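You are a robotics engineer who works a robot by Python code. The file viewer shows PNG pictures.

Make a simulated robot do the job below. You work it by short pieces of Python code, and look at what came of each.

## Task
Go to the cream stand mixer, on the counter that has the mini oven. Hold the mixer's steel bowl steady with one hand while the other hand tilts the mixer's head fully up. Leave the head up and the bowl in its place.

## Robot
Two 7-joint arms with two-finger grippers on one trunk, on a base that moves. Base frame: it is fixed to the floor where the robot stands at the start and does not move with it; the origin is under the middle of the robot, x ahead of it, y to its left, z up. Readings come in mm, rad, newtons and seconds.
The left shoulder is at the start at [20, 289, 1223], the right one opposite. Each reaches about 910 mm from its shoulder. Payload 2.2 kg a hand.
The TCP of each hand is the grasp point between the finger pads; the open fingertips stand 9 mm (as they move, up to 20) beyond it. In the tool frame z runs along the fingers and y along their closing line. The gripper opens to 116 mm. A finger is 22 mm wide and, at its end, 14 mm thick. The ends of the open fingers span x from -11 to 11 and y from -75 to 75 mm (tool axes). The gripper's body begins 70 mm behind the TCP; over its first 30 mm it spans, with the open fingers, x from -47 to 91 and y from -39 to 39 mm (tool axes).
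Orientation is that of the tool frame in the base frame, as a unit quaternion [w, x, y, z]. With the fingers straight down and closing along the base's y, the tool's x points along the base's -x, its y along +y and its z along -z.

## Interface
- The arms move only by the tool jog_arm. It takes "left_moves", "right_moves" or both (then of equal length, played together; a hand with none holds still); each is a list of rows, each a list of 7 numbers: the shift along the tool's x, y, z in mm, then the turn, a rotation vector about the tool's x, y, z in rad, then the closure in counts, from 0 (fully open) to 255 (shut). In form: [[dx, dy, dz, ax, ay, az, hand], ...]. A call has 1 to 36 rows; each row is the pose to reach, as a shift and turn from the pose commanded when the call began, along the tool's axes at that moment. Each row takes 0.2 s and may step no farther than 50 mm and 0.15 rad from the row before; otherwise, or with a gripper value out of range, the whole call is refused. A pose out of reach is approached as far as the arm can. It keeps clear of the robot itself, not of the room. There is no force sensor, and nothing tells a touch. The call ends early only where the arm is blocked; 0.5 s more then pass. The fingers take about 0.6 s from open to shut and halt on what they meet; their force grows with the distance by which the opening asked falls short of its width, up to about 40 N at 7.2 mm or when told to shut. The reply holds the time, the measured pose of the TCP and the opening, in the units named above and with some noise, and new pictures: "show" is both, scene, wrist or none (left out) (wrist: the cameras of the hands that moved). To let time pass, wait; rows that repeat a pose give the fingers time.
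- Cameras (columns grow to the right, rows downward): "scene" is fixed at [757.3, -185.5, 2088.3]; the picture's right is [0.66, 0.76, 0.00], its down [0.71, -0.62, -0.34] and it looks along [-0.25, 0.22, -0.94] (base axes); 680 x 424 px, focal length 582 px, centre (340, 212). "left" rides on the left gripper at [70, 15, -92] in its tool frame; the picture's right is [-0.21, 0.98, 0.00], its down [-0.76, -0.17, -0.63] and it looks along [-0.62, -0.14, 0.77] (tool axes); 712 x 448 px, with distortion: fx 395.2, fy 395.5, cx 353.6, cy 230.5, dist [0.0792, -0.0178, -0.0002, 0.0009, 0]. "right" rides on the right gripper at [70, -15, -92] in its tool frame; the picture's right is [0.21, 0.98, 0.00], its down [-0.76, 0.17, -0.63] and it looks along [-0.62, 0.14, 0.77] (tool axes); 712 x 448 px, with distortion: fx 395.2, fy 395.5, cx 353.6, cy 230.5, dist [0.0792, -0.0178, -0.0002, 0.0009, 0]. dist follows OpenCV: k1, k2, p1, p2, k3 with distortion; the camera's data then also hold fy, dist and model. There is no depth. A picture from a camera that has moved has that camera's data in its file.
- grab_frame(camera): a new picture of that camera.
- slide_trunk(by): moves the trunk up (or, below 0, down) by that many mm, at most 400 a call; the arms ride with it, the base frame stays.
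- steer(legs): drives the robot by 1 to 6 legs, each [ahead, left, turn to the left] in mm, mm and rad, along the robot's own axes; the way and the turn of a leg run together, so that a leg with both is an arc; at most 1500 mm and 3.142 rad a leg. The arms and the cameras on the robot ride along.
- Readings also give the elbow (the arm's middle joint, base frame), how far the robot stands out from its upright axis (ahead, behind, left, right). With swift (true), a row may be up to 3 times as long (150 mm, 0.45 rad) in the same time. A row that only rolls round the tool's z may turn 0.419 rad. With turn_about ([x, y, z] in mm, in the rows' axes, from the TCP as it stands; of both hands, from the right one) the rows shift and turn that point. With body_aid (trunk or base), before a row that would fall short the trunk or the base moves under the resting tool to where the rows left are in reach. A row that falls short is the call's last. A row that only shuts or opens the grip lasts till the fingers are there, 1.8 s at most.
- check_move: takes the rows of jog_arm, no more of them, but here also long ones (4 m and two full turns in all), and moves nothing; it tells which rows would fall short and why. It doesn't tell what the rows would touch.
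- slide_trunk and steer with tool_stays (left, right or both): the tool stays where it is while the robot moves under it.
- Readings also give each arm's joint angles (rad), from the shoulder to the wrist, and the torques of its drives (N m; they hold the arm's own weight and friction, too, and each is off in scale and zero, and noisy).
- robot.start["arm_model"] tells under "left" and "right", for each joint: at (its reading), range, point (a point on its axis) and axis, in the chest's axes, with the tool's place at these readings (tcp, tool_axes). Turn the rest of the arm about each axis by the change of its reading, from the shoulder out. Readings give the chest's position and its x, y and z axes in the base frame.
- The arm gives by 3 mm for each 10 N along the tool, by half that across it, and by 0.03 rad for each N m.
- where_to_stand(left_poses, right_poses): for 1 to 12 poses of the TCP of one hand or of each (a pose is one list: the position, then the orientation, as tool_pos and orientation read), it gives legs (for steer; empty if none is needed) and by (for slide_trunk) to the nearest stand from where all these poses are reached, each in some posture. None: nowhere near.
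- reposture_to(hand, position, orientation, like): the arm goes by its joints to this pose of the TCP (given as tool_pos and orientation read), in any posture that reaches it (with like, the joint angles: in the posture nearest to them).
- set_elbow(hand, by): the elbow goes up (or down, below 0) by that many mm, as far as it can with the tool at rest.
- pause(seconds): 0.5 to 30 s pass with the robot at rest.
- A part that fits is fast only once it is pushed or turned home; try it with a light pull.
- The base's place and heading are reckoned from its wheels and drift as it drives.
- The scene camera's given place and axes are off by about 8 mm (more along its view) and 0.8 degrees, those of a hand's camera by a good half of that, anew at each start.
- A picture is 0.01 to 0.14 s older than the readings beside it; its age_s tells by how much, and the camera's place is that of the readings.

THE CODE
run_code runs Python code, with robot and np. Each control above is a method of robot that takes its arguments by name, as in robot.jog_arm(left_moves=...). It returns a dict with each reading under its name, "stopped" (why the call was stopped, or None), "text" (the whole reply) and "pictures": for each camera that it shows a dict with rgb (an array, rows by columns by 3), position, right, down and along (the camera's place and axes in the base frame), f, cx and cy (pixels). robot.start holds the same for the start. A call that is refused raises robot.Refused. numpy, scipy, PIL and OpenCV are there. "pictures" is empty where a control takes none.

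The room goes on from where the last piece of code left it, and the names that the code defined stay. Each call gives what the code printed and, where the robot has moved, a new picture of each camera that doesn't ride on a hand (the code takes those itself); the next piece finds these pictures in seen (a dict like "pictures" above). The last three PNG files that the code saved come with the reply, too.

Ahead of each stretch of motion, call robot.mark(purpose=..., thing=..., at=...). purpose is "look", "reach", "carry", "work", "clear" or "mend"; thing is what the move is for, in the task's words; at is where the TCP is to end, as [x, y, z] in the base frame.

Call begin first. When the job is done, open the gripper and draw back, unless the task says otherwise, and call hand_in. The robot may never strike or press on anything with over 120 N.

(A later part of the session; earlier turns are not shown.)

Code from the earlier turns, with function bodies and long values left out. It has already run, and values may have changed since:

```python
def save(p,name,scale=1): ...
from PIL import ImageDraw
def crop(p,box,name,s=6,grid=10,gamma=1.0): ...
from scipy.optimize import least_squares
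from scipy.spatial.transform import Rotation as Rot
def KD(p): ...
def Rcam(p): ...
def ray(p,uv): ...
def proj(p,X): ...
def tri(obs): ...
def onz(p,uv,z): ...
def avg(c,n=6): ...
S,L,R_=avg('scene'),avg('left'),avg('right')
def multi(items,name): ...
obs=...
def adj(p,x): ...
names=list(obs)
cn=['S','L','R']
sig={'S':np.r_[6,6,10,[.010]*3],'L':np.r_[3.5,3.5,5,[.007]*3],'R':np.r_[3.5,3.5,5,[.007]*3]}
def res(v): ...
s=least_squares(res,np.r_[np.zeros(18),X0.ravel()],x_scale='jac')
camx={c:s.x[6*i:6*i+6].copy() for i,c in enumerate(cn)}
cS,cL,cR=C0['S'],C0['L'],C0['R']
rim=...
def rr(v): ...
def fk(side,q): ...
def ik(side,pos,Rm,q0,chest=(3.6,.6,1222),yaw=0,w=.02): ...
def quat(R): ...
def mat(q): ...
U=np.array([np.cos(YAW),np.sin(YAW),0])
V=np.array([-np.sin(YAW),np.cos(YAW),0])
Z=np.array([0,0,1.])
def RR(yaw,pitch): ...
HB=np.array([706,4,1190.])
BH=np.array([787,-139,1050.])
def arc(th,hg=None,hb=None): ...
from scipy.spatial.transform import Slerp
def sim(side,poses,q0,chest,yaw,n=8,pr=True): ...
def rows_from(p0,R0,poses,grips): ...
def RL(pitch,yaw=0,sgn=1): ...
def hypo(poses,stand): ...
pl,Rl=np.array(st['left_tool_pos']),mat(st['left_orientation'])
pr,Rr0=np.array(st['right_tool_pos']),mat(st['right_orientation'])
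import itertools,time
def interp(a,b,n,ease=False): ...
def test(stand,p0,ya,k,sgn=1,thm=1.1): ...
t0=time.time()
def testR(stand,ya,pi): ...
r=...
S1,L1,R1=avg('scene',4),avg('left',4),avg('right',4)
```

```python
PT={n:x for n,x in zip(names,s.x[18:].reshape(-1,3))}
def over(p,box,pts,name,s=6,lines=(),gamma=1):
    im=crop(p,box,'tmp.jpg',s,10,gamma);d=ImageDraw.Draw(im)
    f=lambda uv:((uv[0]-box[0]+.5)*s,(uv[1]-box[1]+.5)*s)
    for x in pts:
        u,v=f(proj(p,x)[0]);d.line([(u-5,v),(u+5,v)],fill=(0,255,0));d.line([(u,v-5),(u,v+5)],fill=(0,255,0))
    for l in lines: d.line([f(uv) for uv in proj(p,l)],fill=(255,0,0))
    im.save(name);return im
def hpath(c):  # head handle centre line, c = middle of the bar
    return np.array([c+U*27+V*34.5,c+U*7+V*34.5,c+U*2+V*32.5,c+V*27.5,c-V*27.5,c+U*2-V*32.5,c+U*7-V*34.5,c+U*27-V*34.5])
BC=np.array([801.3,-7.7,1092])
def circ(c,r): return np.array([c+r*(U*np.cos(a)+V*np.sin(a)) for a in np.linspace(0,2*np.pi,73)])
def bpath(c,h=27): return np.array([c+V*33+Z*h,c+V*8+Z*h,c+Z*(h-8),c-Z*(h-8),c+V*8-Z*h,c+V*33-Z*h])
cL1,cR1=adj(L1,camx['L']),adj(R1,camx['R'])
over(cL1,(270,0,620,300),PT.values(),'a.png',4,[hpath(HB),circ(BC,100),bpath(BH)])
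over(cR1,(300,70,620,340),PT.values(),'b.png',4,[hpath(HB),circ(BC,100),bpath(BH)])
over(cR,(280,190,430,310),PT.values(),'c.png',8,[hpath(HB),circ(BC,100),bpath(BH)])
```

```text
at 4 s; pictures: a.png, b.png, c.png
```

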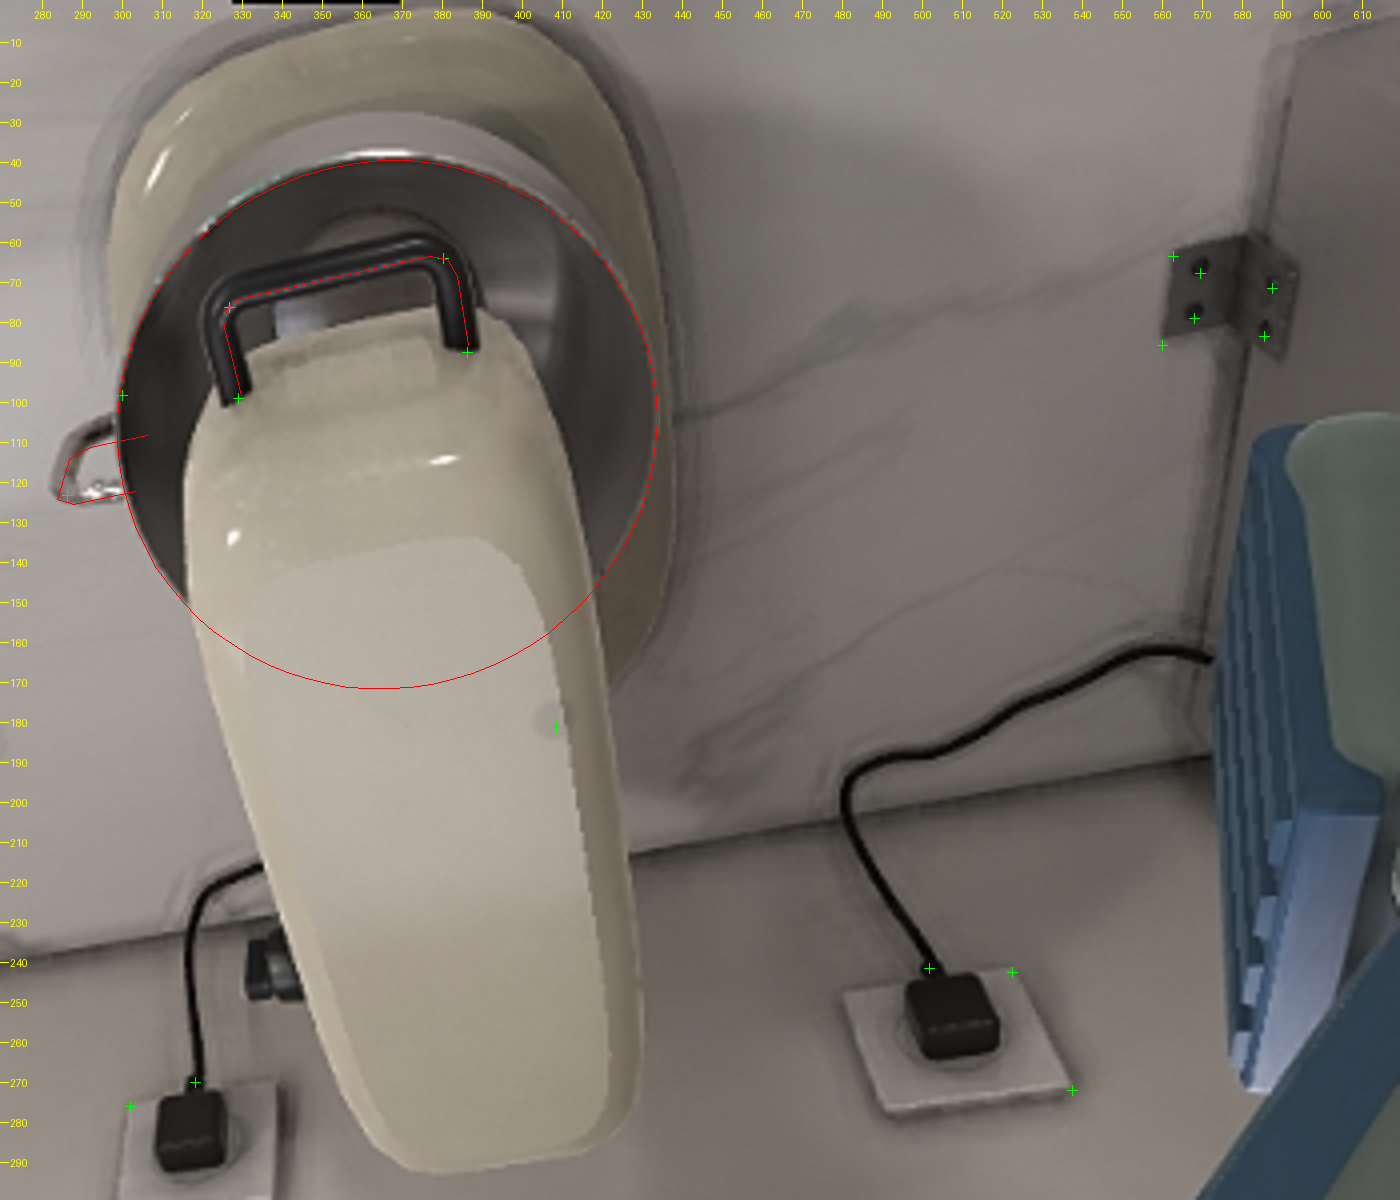

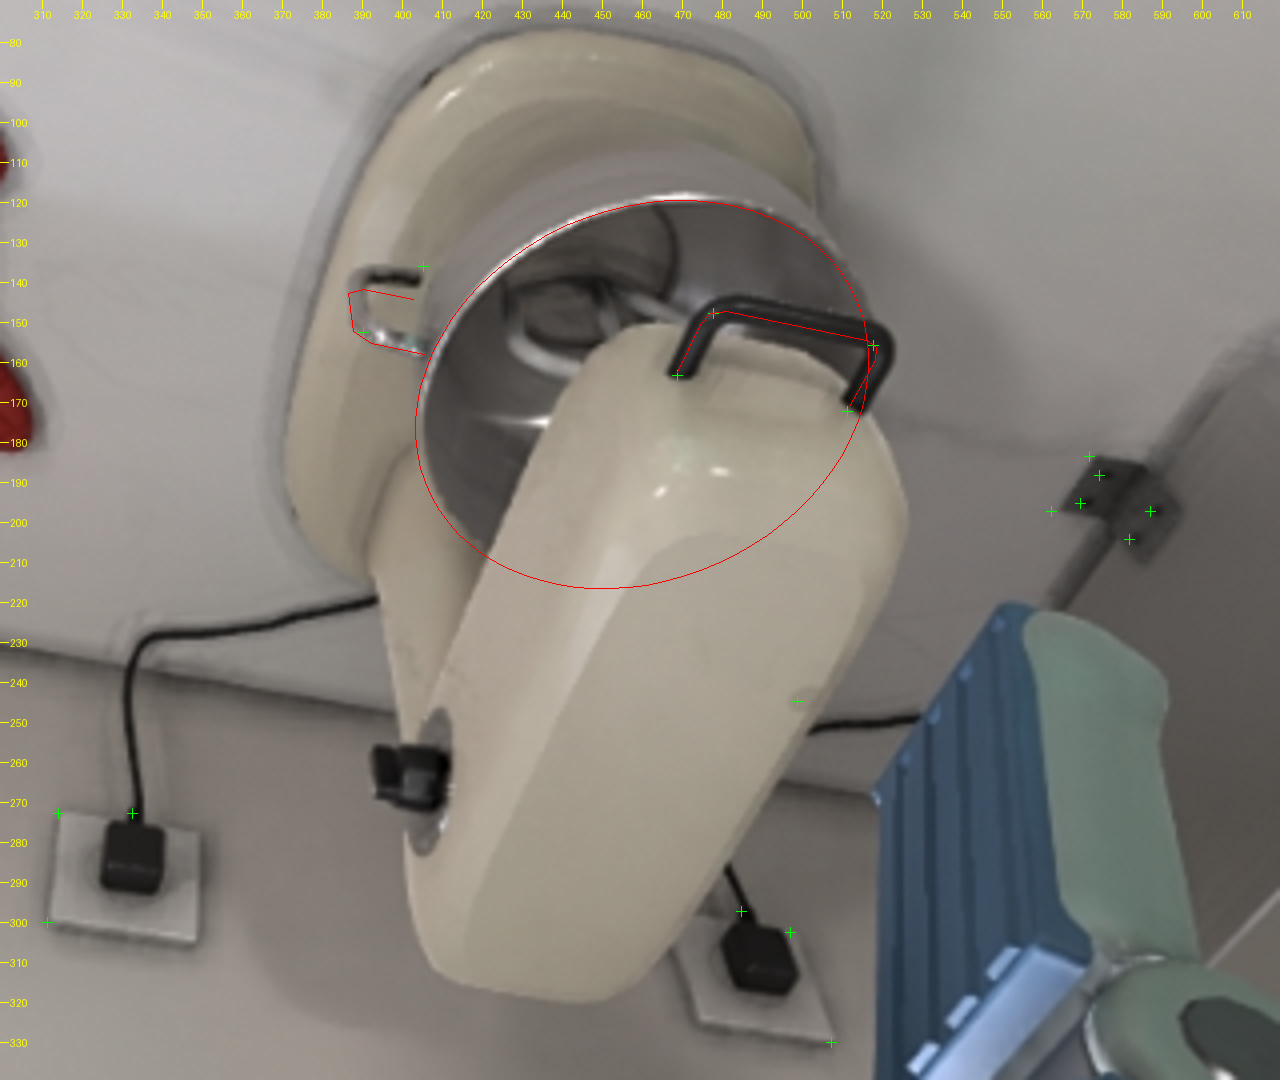

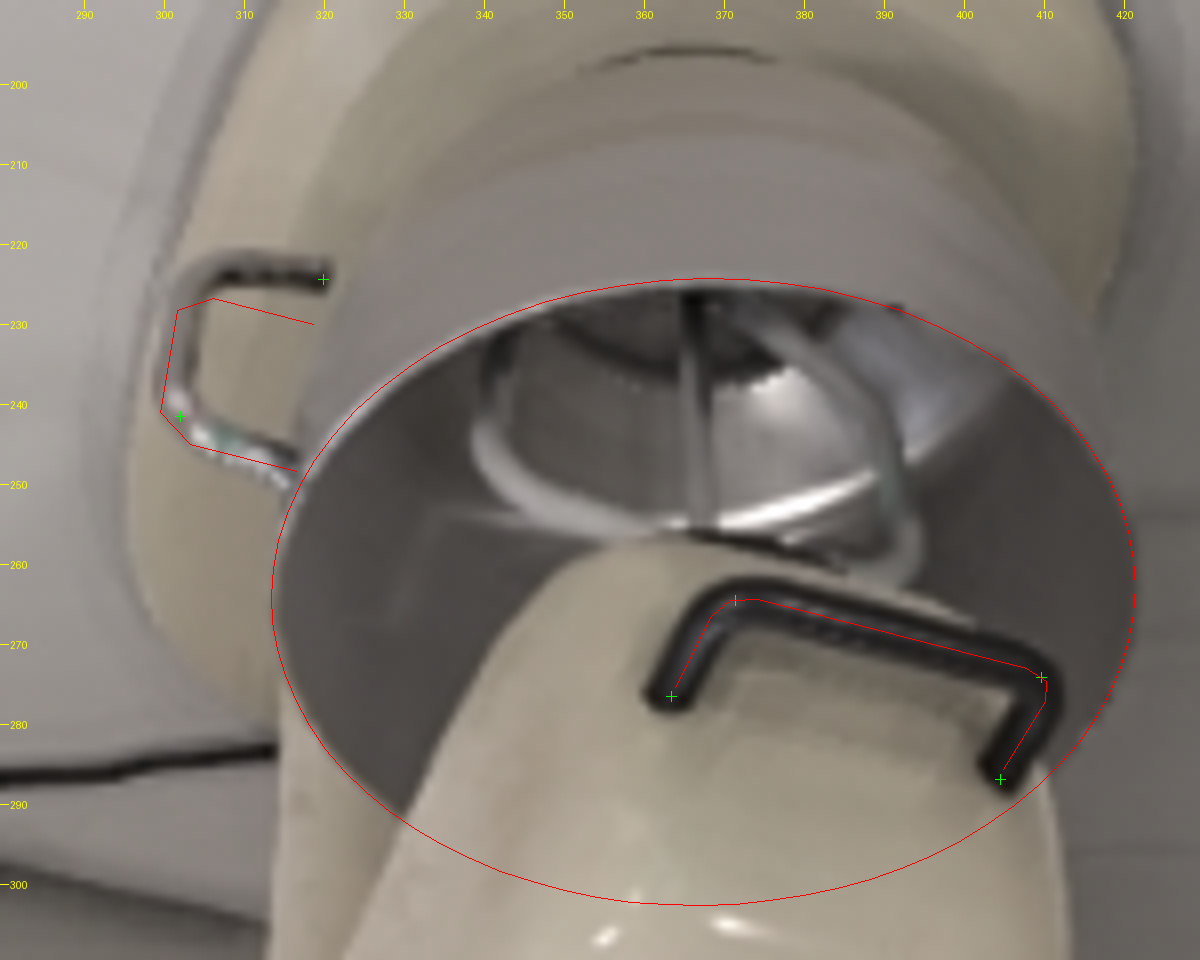

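```python
last=r
def cur(side,rd=None):
    rd=rd or last
    return np.array(rd[side+'_tool_pos'],float),mat(rd[side+'_orientation'])
def smooth(a,b,n,w=.6):
    sl=Slerp([0,1],Rot.from_matrix([a[1],b[1]]));ts=np.linspace(0,1,n+1)[1:]
    ts=(1-w)*ts+w*(ts*ts*(3-2*ts))
    return [(a[0]+(b[0]-a[0])*t,sl(min(t,1)).as_matrix()) for t in ts]
HB=np.array([704.,3.5,1190]);BH=np.array([786.,-135,1046])
RgL=RL(.12);RgR=RR(1.42,.15)
preL=(HB-RgL[:,2]*72,RgL);preR=(BH-RgR[:,2]*90,RgR)
n=20
g=np.linspace(0,140,n+1)[1:]
lrows=rows_from(*cur('left'),smooth(cur('left'),preL,n),g)
rrows=rows_from(*cur('right'),smooth(cur('right'),preR,n),g)
c=robot.check_move(left_moves=lrows,right_moves=rrows);print(c['text'])
if 'every row' in c['text']:
    robot.mark(purpose="reach",thing="mixer's steel bowl (right hand) and mixer's head (left hand)",at=[float(a) for a in preR[0]])
    last=robot.jog_arm(left_moves=lrows,right_moves=rrows);print(last['text'])
    print(preL[0],quat(RgL),preR[0],quat(RgR))
    L2,R2=avg('left',4),avg('right',4)
    cL2,cR2=adj(L2,camx['L']),adj(R2,camx['R'])
    over(cL2,(0,0,712,448),[HB],'a.png',2,[hpath(HB),circ(BC,100)])
    over(cR2,(0,0,712,448),[BH],'b.png',2,[hpath(HB),circ(BC,100),bpath(BH,32)])
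```

```text
every row is in reach
time: 9.1
left_tool_pos: [632.8, 10.9, 1201.0]
left_orientation: [0.492, 0.558, 0.5, 0.443]
left_grip_width: 51.3
left_joint angles: [2.368, -0.23, 0.543, 2.459, -2.583, -1.649, 1.429]
left_joint torques: [14.38, 3.31, 2.01, -0.39, 0.07, -1.13, 0.0]
left_elbow: [470.7, 91.4, 1555.5]
right_tool_pos: [762.2, -221.7, 1060.6]
right_orientation: [0.518, -0.461, 0.601, 0.397]
right_grip_width: 51.0
right_joint angles: [0.962, 0.592, 1.951, 1.288, -0.567, -0.775, -1.602]
right_joint torques: [19.97, 0.94, 9.77, 2.48, 0.77, 0.06, 0.02]
right_elbow: [404.1, -557.8, 1150.0]
left joints allow a turn about the tool's z of: [0.0, -2.094]
right joints allow a turn about the tool's z of: [5.411, -1.571]
trunk travel left (down, up): [-467.0, 23.0]
robot x, y, heading: [165.1, -65.0, -0.107]
stands out: [654.0, 313.0, 355.0, 551.0]
chest position: [171.1, -66.2, 1323.8]
chest axes: [[0.9945, -0.1047, -0.004], [0.1047, 0.9945, 0.0017], [0.0039, -0.0021, 1.0]]
[ 632.95    11.347 1198.619] [0.49419740257376166, 0.5573670942098528, 0.4991973817404544, 0.442620405816189] [ 763.054 -220.98  1059.449] [0.5171748429542786, -0.4618050109681008, 0.6012114420747098, 0.39725447206849357]
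at 9 s; pictures: scene, a.png, b.png
```

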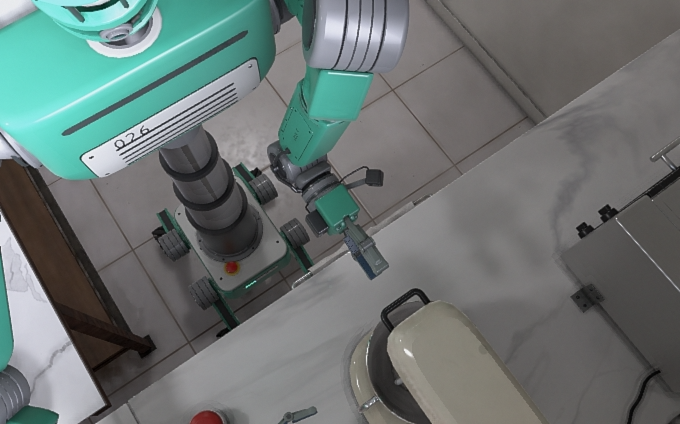

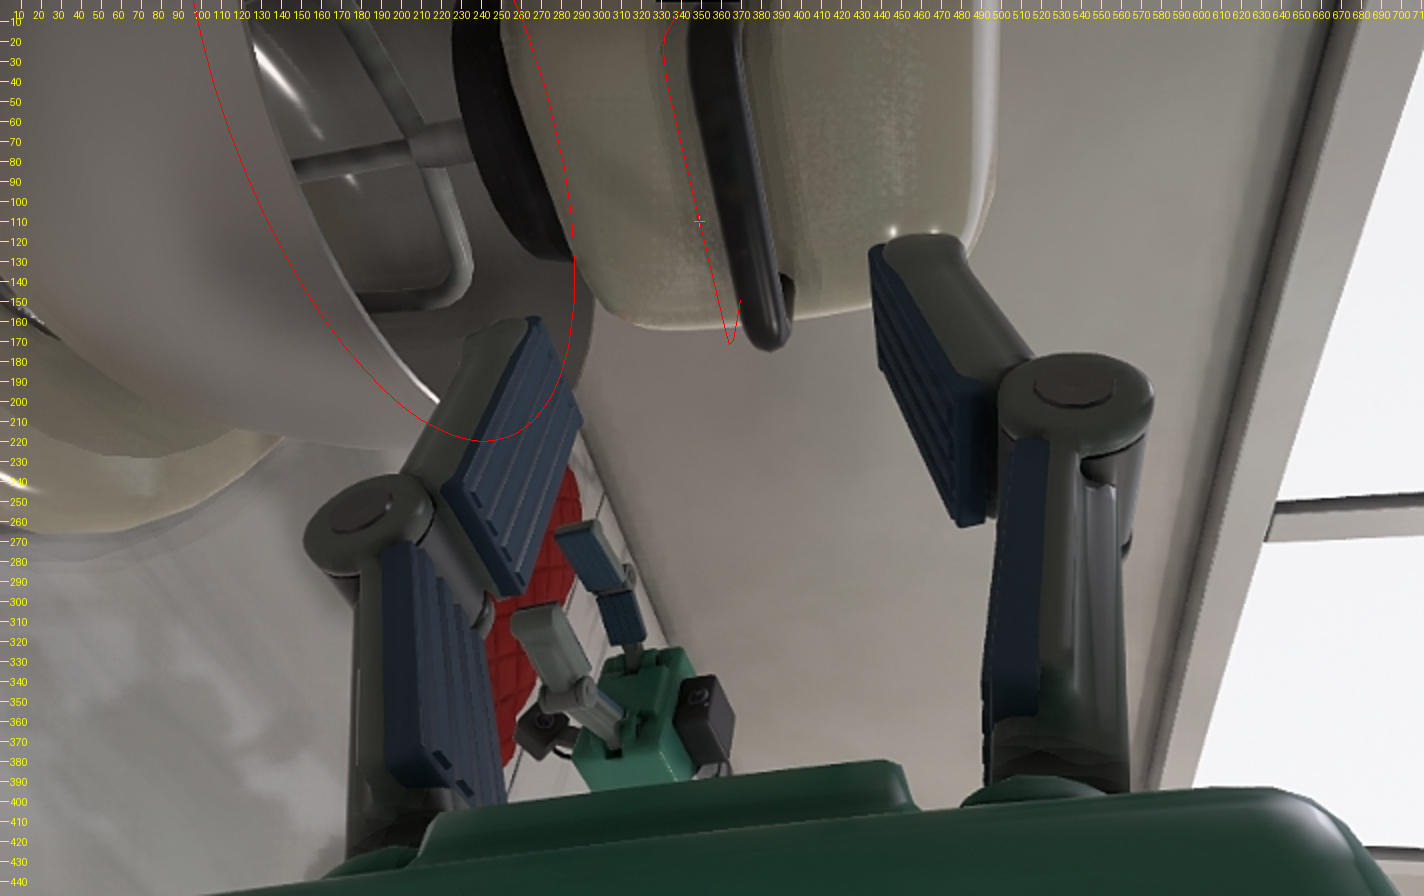

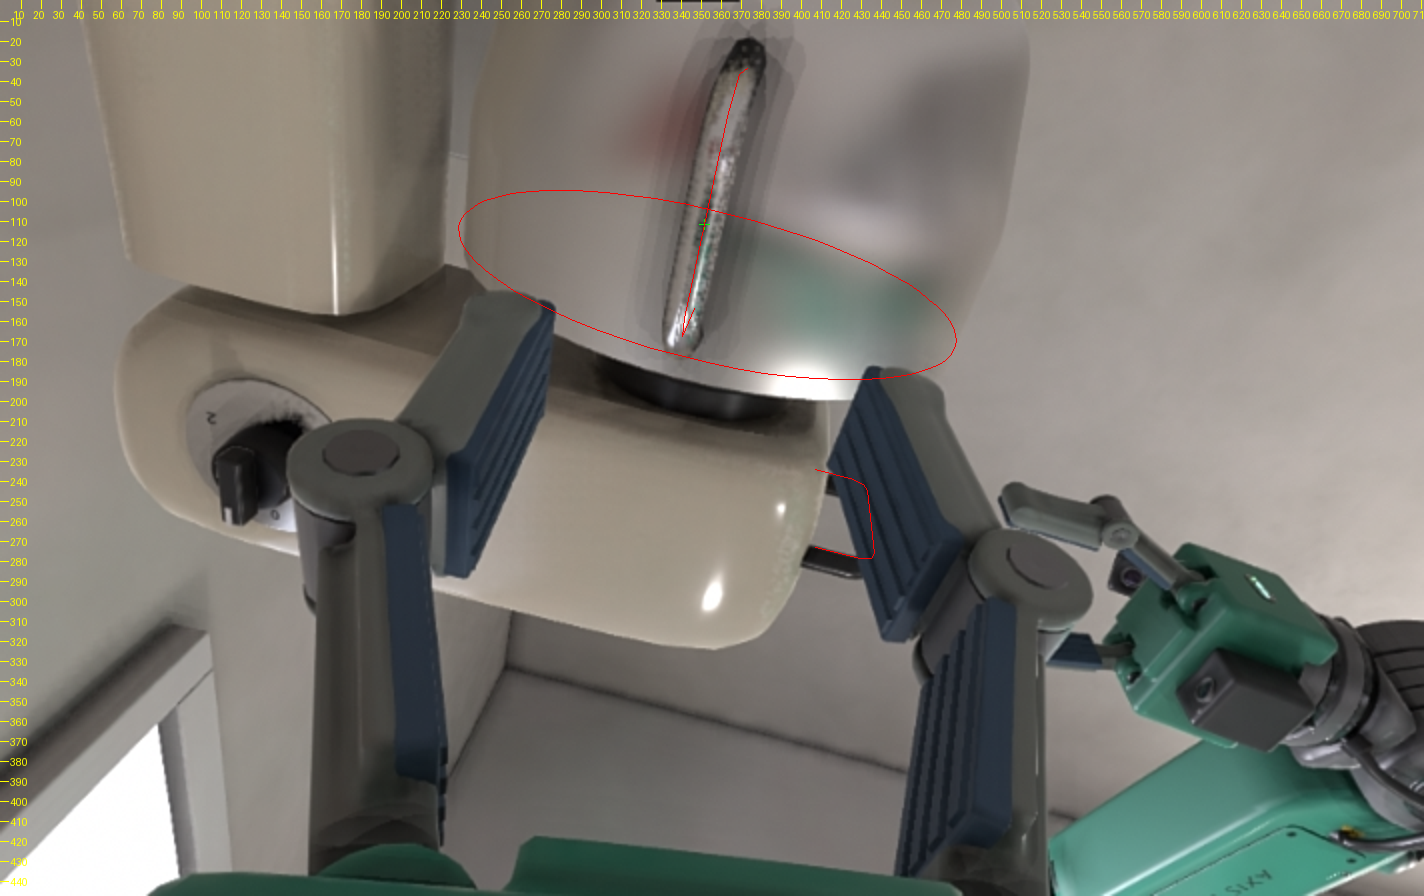

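```python
crop(cL2,(100,0,420,230),'a.png',5,10,.7)
crop(cR2,(30,0,280,300),'b.png',5,10,.8)
crop(cR2,(260,0,520,340),'c.png',4,10,.8)
```

```text
at 9 s; pictures: a.png, b.png, c.png
```

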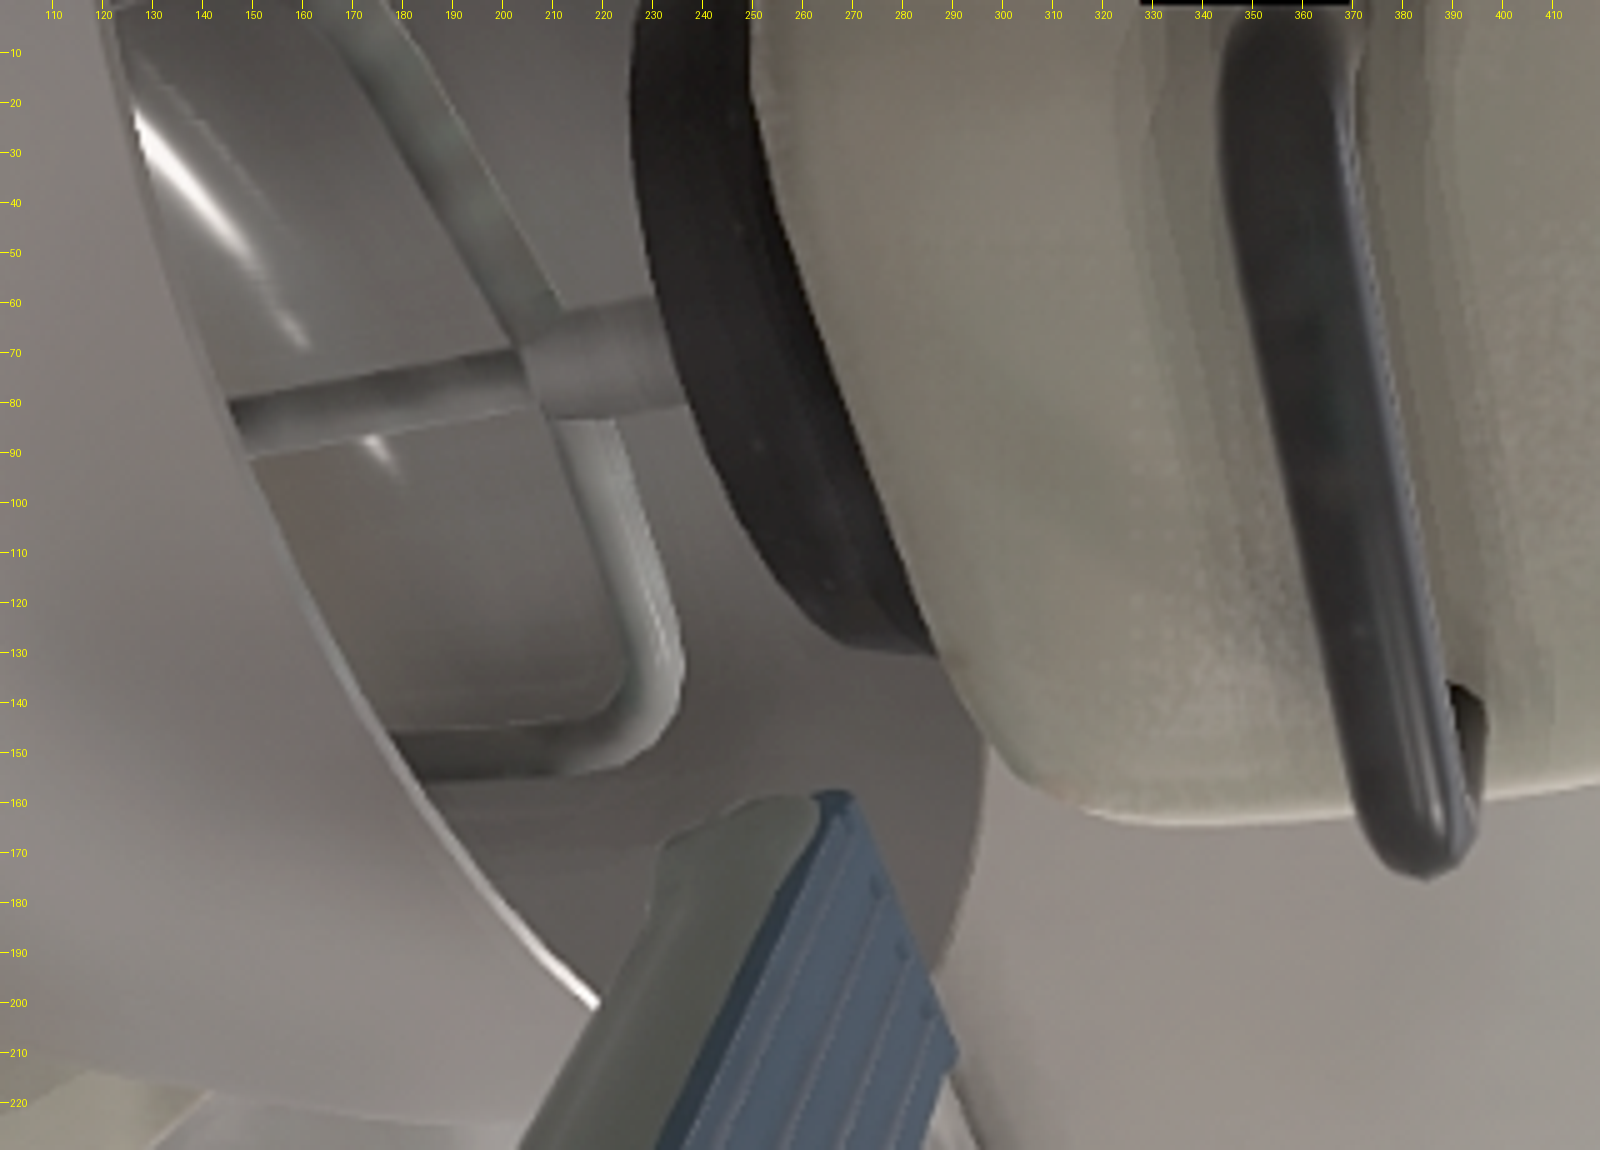

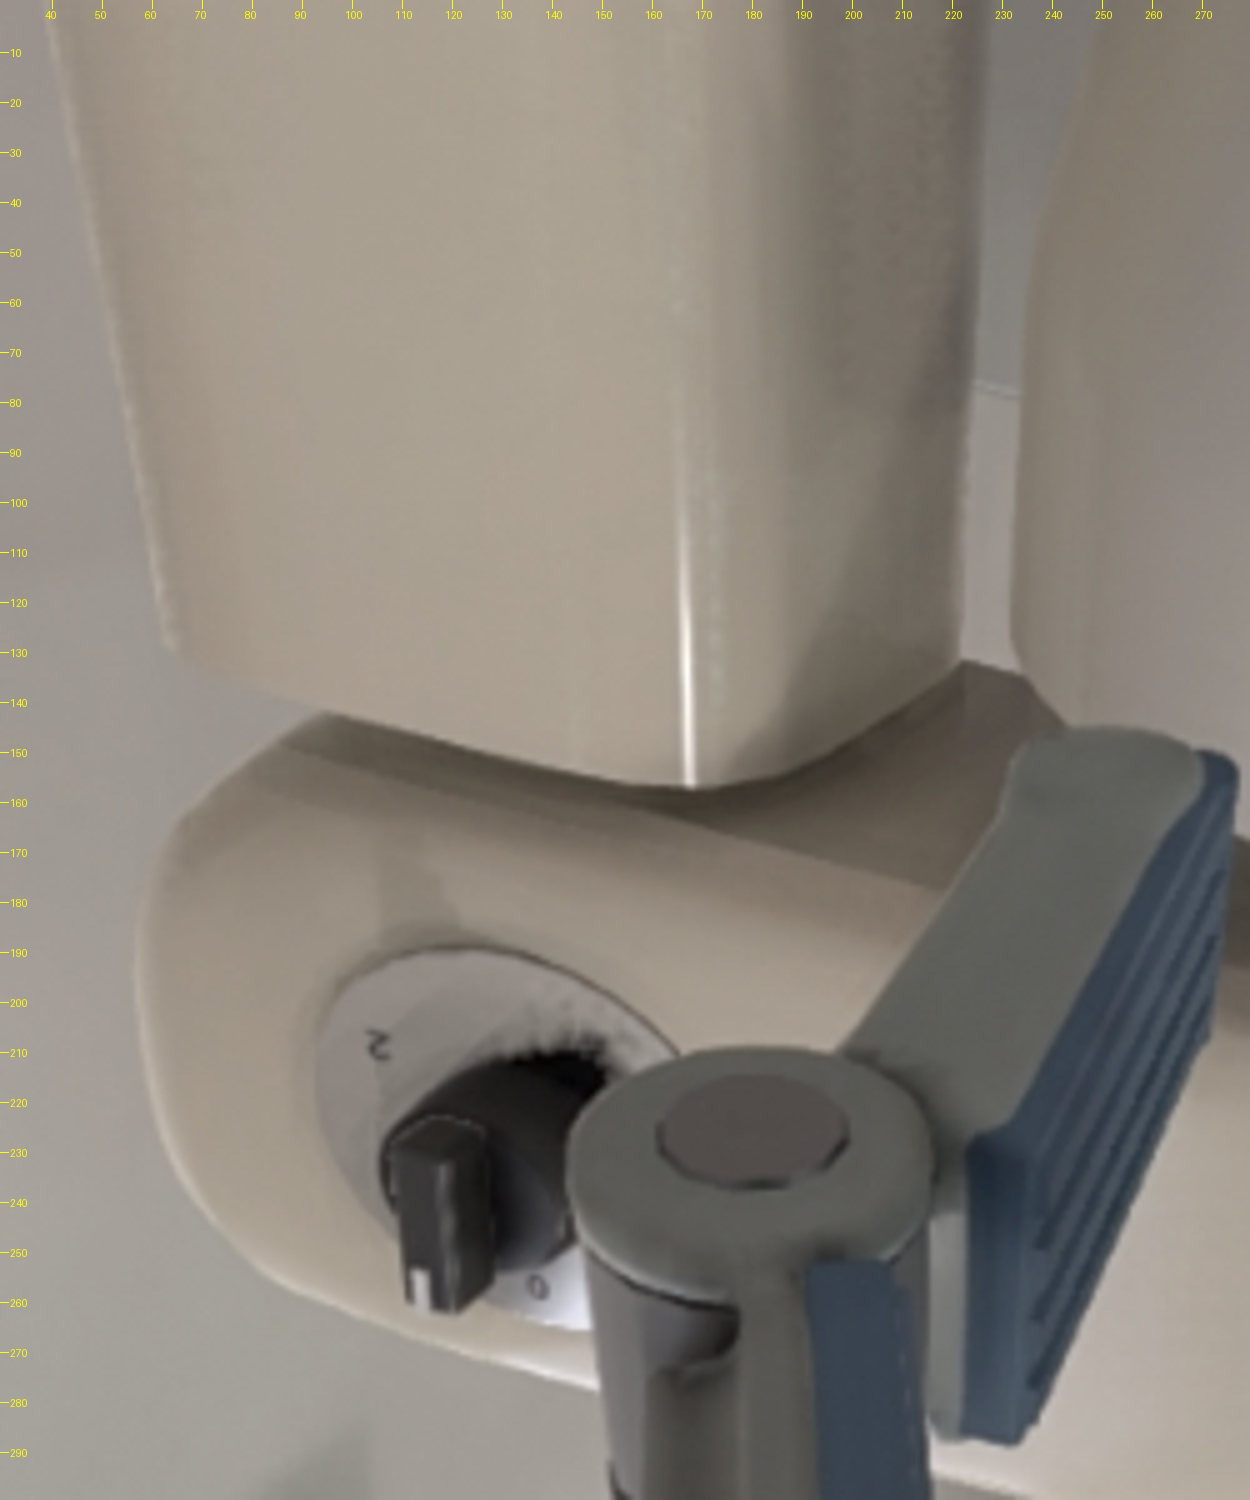

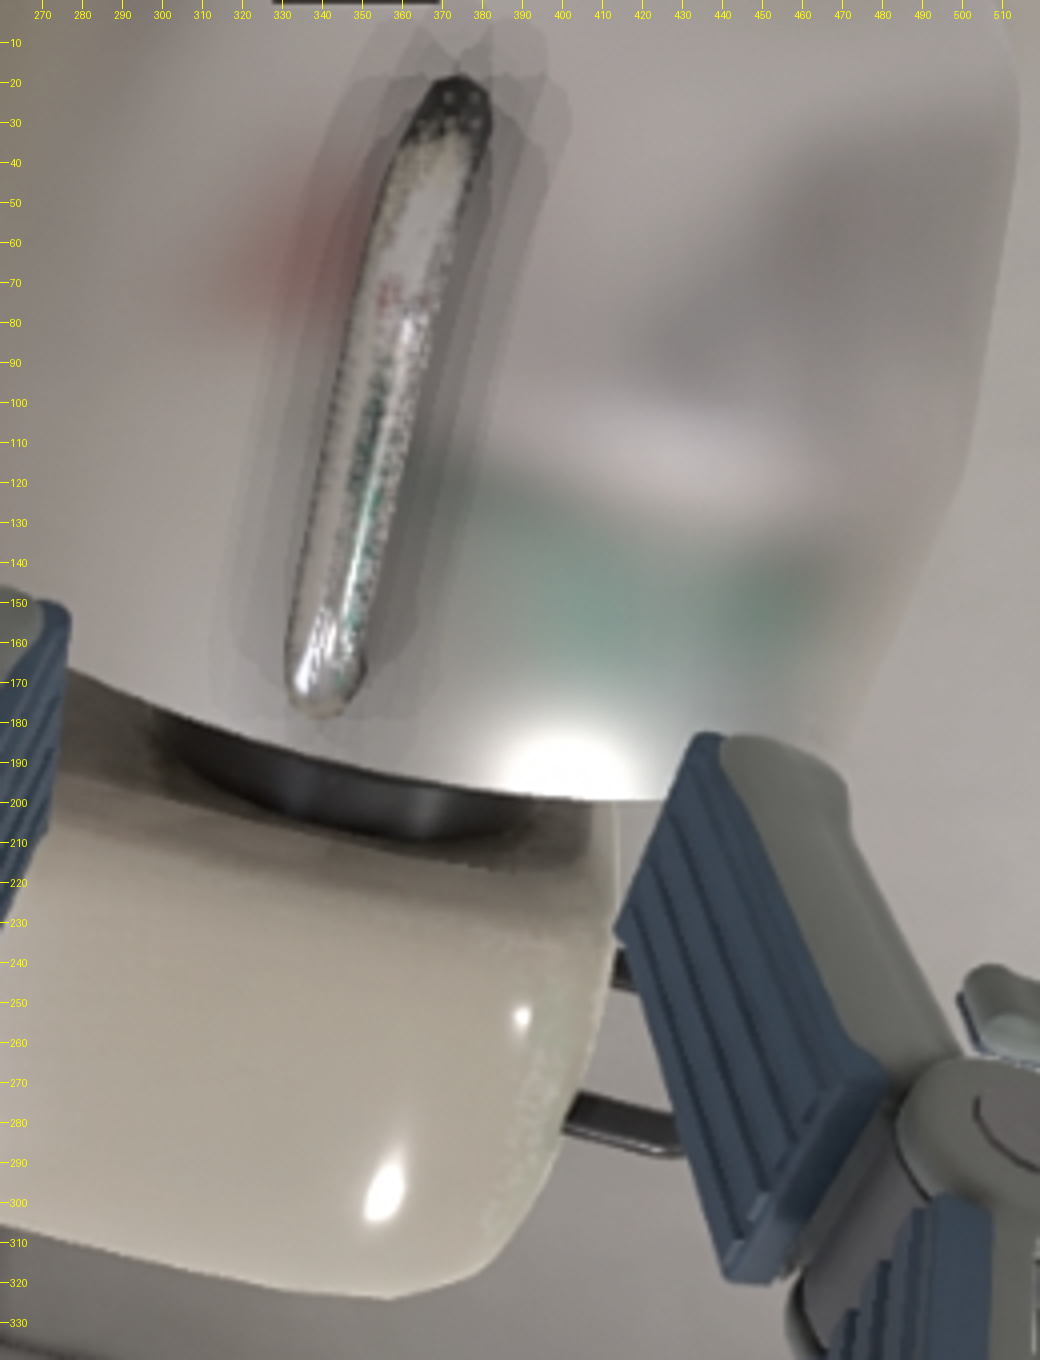

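```python
views={'S':(S,'S',0),'L':(L,'L',0),'R':(R_,'R',0),'L1':(L1,'L',1),'R1':(R1,'R',1),'L2':(L2,'L',1),'R2':(R2,'R',1)}
ob={k:dict(v) for k,v in obs.items() if k not in('hbendR','hbendL','bh_up_out','bh_lo_root','rail','towL','towR','rootR','rootL')}
for k,a,b in [('s1',(569.5,65.7),(576.5,188)),('s2',(568.2,77),(571.8,195)),('s3',(587.6,69.7),(589,197)),('s4',(585.4,81.7),(584,204)),('c1',(560,83.5),(564.3,197)),('spot',(407.5,180),(501,244.5)),('so1',None,(311.7,300)),('so2',(301.5,274),(314.2,272.5)),('so3',(537.5,272),(508.5,330)),('pl1',(318.3,268.5),(333.3,272.5))]:
    if a: ob[k]['L1']=a
    ob[k]['R1']=b
cur_obs={'h':{'S':[(390,306.5),(400,300),(408,294.3),(388,324),(423,297)],
 'L':[(275,255.3),(290,254),(303,252.8),(266,267),(318,263)],
 'R':[(380,266),(390,268.5),(400,271),(365.5,272),(407,282)],
 'L1':[(340,69.3),(352,66),(365,63.2),(325.5,90),(383.8,78)],
 'R1':[(490,146.8),(500,148.8),(510,151),(472,157),(517,164)],
 'L2':[(357,30),(361.3,60),(367.3,90),(373.3,120),(379.3,150)],
 'R2':[(405,278),(415,280.5),(425,283),(414,241.5)]},
 'rim':{'S':rim[0][1],'L':rim[1][1],'R':rim[2][1],
 'L1':[(365,38),(340,44),(321,56),(299.5,110),(306,137),(400,46),(425,70),(433.5,103),(424,138)],
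 'R1':[(470,118.5),(445,124),(420,142),(405.5,175),(412,199),(495,124),(510,136)],
 'L2':[(121,5),(130.5,43),(145,80),(161,119),(180,151),(197,178),(217,199),(296.5,152),(294,175),(288,192)],
 'R2':[(277,166.5),(300,177),(330,187),(360,194),(390,198),(420,199.3)]},
 'b':{'S':[(365,406),(372,401)],'R':[(302,234),(309,245),(315,248),(309,223),(318,224)],'L':[(235.5,248),(238,238),(243,255),(247,230)],
 'R1':[(390,145),(398,154.5),(398,138.5)],'L1':[(286,117),(293,122.5),(294,108)],
 'R2':[(373,28),(365,52),(358,80),(351.5,110),(345.5,140),(340.5,165)]}}
def rnd(a,b,c,r,n=6):
    a,b,c=map(np.array,(a,b,c));p=b+(a-b)/np.linalg.norm(a-b)*r;q=b+(c-b)/np.linalg.norm(c-b)*r
    return [(1-t)**2*p+2*t*(1-t)*b+t*t*q for t in np.linspace(0,1,n)]
def model(m):
    yw,hx,hy,hz,hw,bx,by,bz,br,bo,z1,z0,bd=m
    u=np.array([np.cos(yw),np.sin(yw),0]);v=np.array([-np.sin(yw),np.cos(yw),0]);h=np.array([hx,hy,hz]);b=np.array([bx,by,bz])
    H=[h+u*35+v*hw,h+v*hw,h-v*hw,h+u*35-v*hw]
    c=np.array([bx,by,0])+u*bd
    B=[c-v*95+Z*(z1+3),c-v*bo+Z*z1,c-v*bo+Z*z0,c-v*85+Z*(z0-3)]
    f=lambda H,r:np.array([H[0]]+rnd(*H[:3],r)+rnd(*H[1:],r)+[H[3]])
    return {'h':f(H,10),'b':f(B,14),'rim':np.array([b+br*(u*np.cos(a)+v*np.sin(a)) for a in np.linspace(0,2*np.pi,121)])}
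def dcurve(c,uv):
    a,b=c[:-1],c[1:];d=b-a;t=np.clip(((uv-a)*d).sum(1)/(d*d).sum(1),0,1);e=uv-a-d*t[:,None];i=np.argmin((e*e).sum(1))
    return np.linalg.norm(e[i])*np.sign(d[i,0]*e[i,1]-d[i,1]*e[i,0])
vn=list(views);on=list(ob)
def getc(v):
    out={}
    Rd=Rot.from_euler('z',v[20]).as_matrix();o=np.array([165,-65,0.])
    for i,k in enumerate(vn):
        p,c,dr=views[k];j=cn.index(c);q=adj(p,v[6*j:6*j+6]+v[21+6*i:27+6*i])
        if dr:
            q['position']=Rd@(q['position']-o)+o+np.r_[v[18:20],0]
            for a in('right','down','along'):q[a]=Rd@q[a]
        out[k]=q
    return out
nb=21+6*len(vn)
def res2(v,pr=False):
    C=getc(v);m=v[nb:nb+13];X=v[nb+13:].reshape(-1,3)
    r=[v[6*i:6*i+6]/sig[c] for i,c in enumerate(cn)]+[v[18:21]/[3,3,.004],v[21:nb]/np.tile([1,1,1,.0025,.0025,.0025],len(vn)),[m[12]/3]]
    for k in vn:
        ids=[i for i,n in enumerate(on) if k in ob[n]]
        if ids:r.append(((proj(C[k],X[ids])-[ob[on[i]][k] for i in ids])/.6).ravel())
    M=model(m)
    for nm,d in cur_obs.items():
        for k,us in d.items():
            c=proj(C[k],M[nm]);e=np.array([dcurve(c,np.array(u)) for u in us]);r.append(e/1.)
            if pr:print(nm,k,e.round(1))
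    I=on.index;r.append([X[I('tile')][2]/2,X[I('so1')][2]-X[I('so3')][2],X[I('so2')][2]-X[I('so4')][2]])
    return np.concatenate(r)
v0=np.r_[camx['S'],camx['L'],camx['R'],np.zeros(nb-18),[-.11,704,3.5,1197,34.5,801,-7.7,1098,100,130,1080,1016,0],np.array([PT[n] for n in on]).ravel()]
s3=least_squares(res2,v0,x_scale='jac',max_nfev=25);res2(s3.x,True)
print(s3.cost,s3.x[:18].reshape(3,6),s3.x[18:21],s3.x[21:nb].reshape(-1,6),s3.x[nb:nb+13],sep='\n')
print(np.sqrt(np.diag(np.linalg.inv(s3.jac.T@s3.jac)))[nb:nb+13])
print({n:x.round(0) for n,x in zip(on,s3.x[nb+13:].reshape(-1,3))})
```

```text
h S [-0.2 -0.4 -0.2 -0.6  0. ]
h L [0.1 0.4 0.7 0.  0. ]
h R [-0.6 -0.4 -0.2 -0.1  0.1]
h L1 [-0.5  0.2  0.3  1.  -0.2]
h R1 [0.1 0.3 0.4 0.3 0.2]
h L2 [-0.6  0.3  0.1 -0.  -0.2]
h R2 [ 0.4  0.3  0.2 -0. ]
rim S [-0.   0.1  0.8  0.4 -0.3  0.3  0.8 -0.2 -0.5]
rim L [-0.9 -1.5 -0.3  0.5  0.7  0.7 -0.7 -0.6 -0.4 -0.   0.2  0.1]
rim R [-0.6  0.3  0.5 -0.2 -0.1  0.7  0.1 -0.2 -0.8 -0.8 -0.5]
rim L1 [ 0.2 -0.2 -0.  -0.9  0.5  0.3  0.4  0.   0.7]
rim R1 [ 0.5  0.4 -0.3 -0.4  0.6 -0.3 -0.7]
rim L2 [ 0.7  0.7 -1.1 -0.1 -1.1  0.6  0.5 -0.3  0.3 -0.3]
rim R2 [ 0.2 -0.4 -0.6 -0.5  0.   0.2]
b S [0.3 0.3]
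b R [ 0.1  0.5 -0.5  0.6 -0.3]
b L [-0.2 -1.1 -0.2  0.3]
b R1 [ 0.8  0.3 -0.2]
b L1 [-0.1 -0.1  1.8]
b R2 [-0.8  0.7 -0.1 -0.2  0.1  0.2]
31.80883294728456
[[-0.312  3.613 20.6   -0.008  0.02  -0.003]
 [-0.763  4.422 -1.709 -0.009 -0.001  0.004]
 [ 1.553 -1.688 -6.885  0.004 -0.001 -0.002]]
[0.118 0.535 0.   ]
[[-0.009  0.101  0.206 -0.     0.001 -0.   ]
 [-0.013  0.477  0.045  0.     0.    -0.   ]
 [ 0.151  0.18  -0.834  0.     0.001 -0.   ]
 [ 0.232 -0.207 -0.507 -0.001 -0.001  0.001]
 [-0.197 -0.097  0.582  0.001 -0.001 -0.001]
 [-0.291  0.089  0.394 -0.     0.     0.   ]
 [ 0.168 -0.223 -0.024 -0.     0.     0.001]]
[  -0.128  702.951    3.002 1197.955   34.147  798.971   -7.892 1101.018   98.879  129.328 1081.087 1016.385    2.441]
[0.015 1.703 2.051 1.491 0.438 1.983 2.242 1.535 0.549 1.104 2.271 2.172 1.704]
{'spot': array([ 831.,   31., 1258.]), 's1': array([917., 343., 912.]), 's2': array([937., 341., 912.]), 's3': array([919., 359., 945.]), 's4': array([939., 356., 946.]), 'c1': array([946., 328., 911.]), 'c2': array([906., 333., 911.]), 'tick': array([ 600., -360.,  935.]), 'ttop': array([ 632., -364.,  966.]), 'so1': array([1129., -257., 1140.]), 'so2': array([1126., -258., 1057.]), 'so3': array([1180.,  204., 1140.]), 'so4': array([1179.,  205., 1058.]), 'pl1': array([1115., -214., 1064.]), 'pl2': array([1156.,  164., 1065.]), 'tile': array([387., 787.,   0.])}
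at 9 s; pictures: none, as the robot has not moved
```

```python
camx={c:s3.x[6*i:6*i+6].copy() for i,c in enumerate(cn)}
CC=getc(s3.x)
YAW=-.116;U=np.array([np.cos(YAW),np.sin(YAW),0]);V=np.array([-np.sin(YAW),np.cos(YAW),0])
HB=np.array([703.,3,1198]);BC=np.array([799,-7.9,1101]);BH=np.array([784.9,-136.4,1049])
def uvz(X): return np.array([(X-HB)@U,(X-HB)@V,X[2]])
def onv(p,uv,v):
    o,d=ray(p,uv);return o+d*(v-(o-HB)@V)/(d@V)
X,e=tri([(CC['R2'],(113.5,256)),(CC['R1'],(393.3,267.5)),(CC['R'],(294.3,357))]);print('knob mark',uvz(X),e)
X,e=tri([(CC['R2'],(131,228)),(CC['R1'],(407,265)),(CC['R'],(309,354))]);print('dial',uvz(X),e)
for v in(-50,-60):
    print(v,[uvz(onv(CC['R2'],u,v)).round(0) for u in [(63,130),(95,142),(140,155),(168,157),(57,195),(131,228)]])
print('col front',[uvz(onv(CC['R2'],(222,131),v)).round(0) for v in(20,35)])
print('head rear',[uvz(onv(CC['R2'],(57,195),v)).round(0) for v in(-40,-30)],[uvz(onv(CC['R2'],(93,142),v)).round(0) for v in(-20,0,30)])
print('top',[uvz(onz(CC['L1'],u,1258)).round(0) for u in[(375,292),(400,290),(415,285),(350,139),(388,133.5)]])
print('base',[uvz(onz(CC['R1'],u,925)).round(0) for u in[(371,185),(378,207),(392,216),(440,77),(490,91)]])
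RgR=RR(1.42,.15)
for ya in(1.42,1.3):
    Rg=RR(ya,.15);q=dict(CC['R2']);T=Rg@cur('right')[1].T
    q['position']=BH-Rg[:,2]*3+T@(q['position']-cur('right')[0])
    for a in('right','down','along'):q[a]=T@q[a]
    print(ya,proj(q,[X,HB,HB+U*300-V*50-Z*55]))
```

```text
knob mark [ 254.691  -85.338 1208.102] [array([-2. ,  1.2]), array([ 0.5, -0.1]), array([ 0.2, -0.3])]
dial [ 254.764  -59.375 1196.5  ] [array([ 0.6, -0.2]), array([-0.1,  0.3]), array([-0. , -0.2])]
-50 [array([ 305.,  -50., 1132.]), array([ 283.,  -50., 1135.]), array([ 250.,  -50., 1136.]), array([ 229.,  -50., 1132.]), array([ 319.,  -50., 1189.]), array([ 261.,  -50., 1204.])]
-60 [array([ 297.,  -60., 1127.]), array([ 276.,  -60., 1130.]), array([ 244.,  -60., 1131.]), array([ 224.,  -60., 1127.]), array([ 310.,  -60., 1182.]), array([ 255.,  -60., 1196.])]
col front [array([ 217.,   20., 1128.]), array([ 223.,   35., 1133.])]
head rear [array([ 327.,  -40., 1196.]), array([ 336.,  -30., 1203.])] [array([ 307.,  -20., 1150.]), array([ 321.,    0., 1160.]), array([ 343.,   30., 1175.])]
top [array([ 314.,  -31., 1258.]), array([ 318.,    7., 1258.]), array([ 311.,   31., 1258.]), array([  57.,  -14., 1258.]), array([  59.,   29., 1258.])]
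base [array([ 265., -116.,  925.]), array([323., -83., 925.]), array([342., -41., 925.]), array([ -4., -47., 925.]), array([  0.,  59., 925.])]
1.42 [[ 70.288 311.895]
 [451.919 341.034]
 [-10.473 213.615]]
1.3 [[105.677 296.884]
 [473.154 358.436]
 [ 43.126 201.299]]
at 9 s; pictures: none, as the robot has not moved
```

```python
RgL=RL(.12);RgR=RR(1.37,.15)
gL=(HB-RgL[:,2]*3,RgL);gR=(BH-RgR[:,2]*2,RgR)
n=6
lrows=rows_from(*cur('left'),smooth(cur('left'),gL,n),np.linspace(140,165,n+1)[1:])
rrows=rows_from(*cur('right'),smooth(cur('right'),gR,n),np.linspace(140,165,n+1)[1:])
c=robot.check_move(left_moves=lrows,right_moves=rrows);print(c['text'])
if 'every row' in c['text']:
    robot.mark(purpose="reach",thing="mixer's steel bowl (right hand) and mixer's head (left hand)",at=[float(a) for a in gR[0]])
    last=robot.jog_arm(left_moves=lrows,right_moves=rrows);print(last['text'])
    print(gL[0],quat(RgL),gR[0],quat(RgR))
    L3,R3=avg('left',4),avg('right',4)
    cL3,cR3=adj(L3,camx['L']),adj(R3,camx['R'])
    over(cL3,(0,0,712,448),[HB,cur('left')[0]],'a.png',2,[hpath(HB),circ(BC,99)])
    over(cR3,(0,0,712,448),[BH,cur('right')[0]],'b.png',2,[hpath(HB),circ(BC,99),bpath(BH,32)])
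```

```text
every row is in reach
time: 11.4
left_tool_pos: [698.4, 4.3, 1198.2]
left_orientation: [0.496, 0.559, 0.496, 0.442]
left_grip_width: 39.2
left_joint angles: [2.346, -0.199, 0.442, 2.286, -2.693, -1.484, 1.382]
left_joint torques: [15.78, 2.68, 1.77, -1.66, -0.19, -1.2, 0.02]
left_elbow: [477.4, 108.7, 1549.2]
right_tool_pos: [783.6, -137.2, 1049.7]
right_orientation: [0.528, -0.444, 0.614, 0.383]
right_grip_width: 44.1
right_joint angles: [0.977, 0.421, 1.909, 1.222, -0.618, -0.613, -1.569]
right_joint torques: [21.07, -0.88, 9.82, 2.59, 0.74, 0.02, 0.07]
right_elbow: [432.7, -503.9, 1138.6]
left joints allow a turn about the tool's z of: [0.175, -1.92]
right joints allow a turn about the tool's z of: [5.585, -1.745]
trunk travel left (down, up): [-467.0, 23.0]
robot x, y, heading: [165.1, -65.0, -0.107]
stands out: [664.0, 313.0, 355.0, 493.0]
chest position: [170.8, -67.3, 1323.8]
chest axes: [[0.9945, -0.1047, -0.0044], [0.1047, 0.9945, 0.0011], [0.0043, -0.0016, 1.0]]
[ 700.042    3.345 1198.359] [0.49552303791277563, 0.5588621759586441, 0.49752303657944247, 0.4411358240420226] [ 784.284 -138.279 1049.299] [0.5280937955138828, -0.4447922743985734, 0.6139046333691773, 0.382619754982596]
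at 11 s; pictures: scene, a.png, b.png
```

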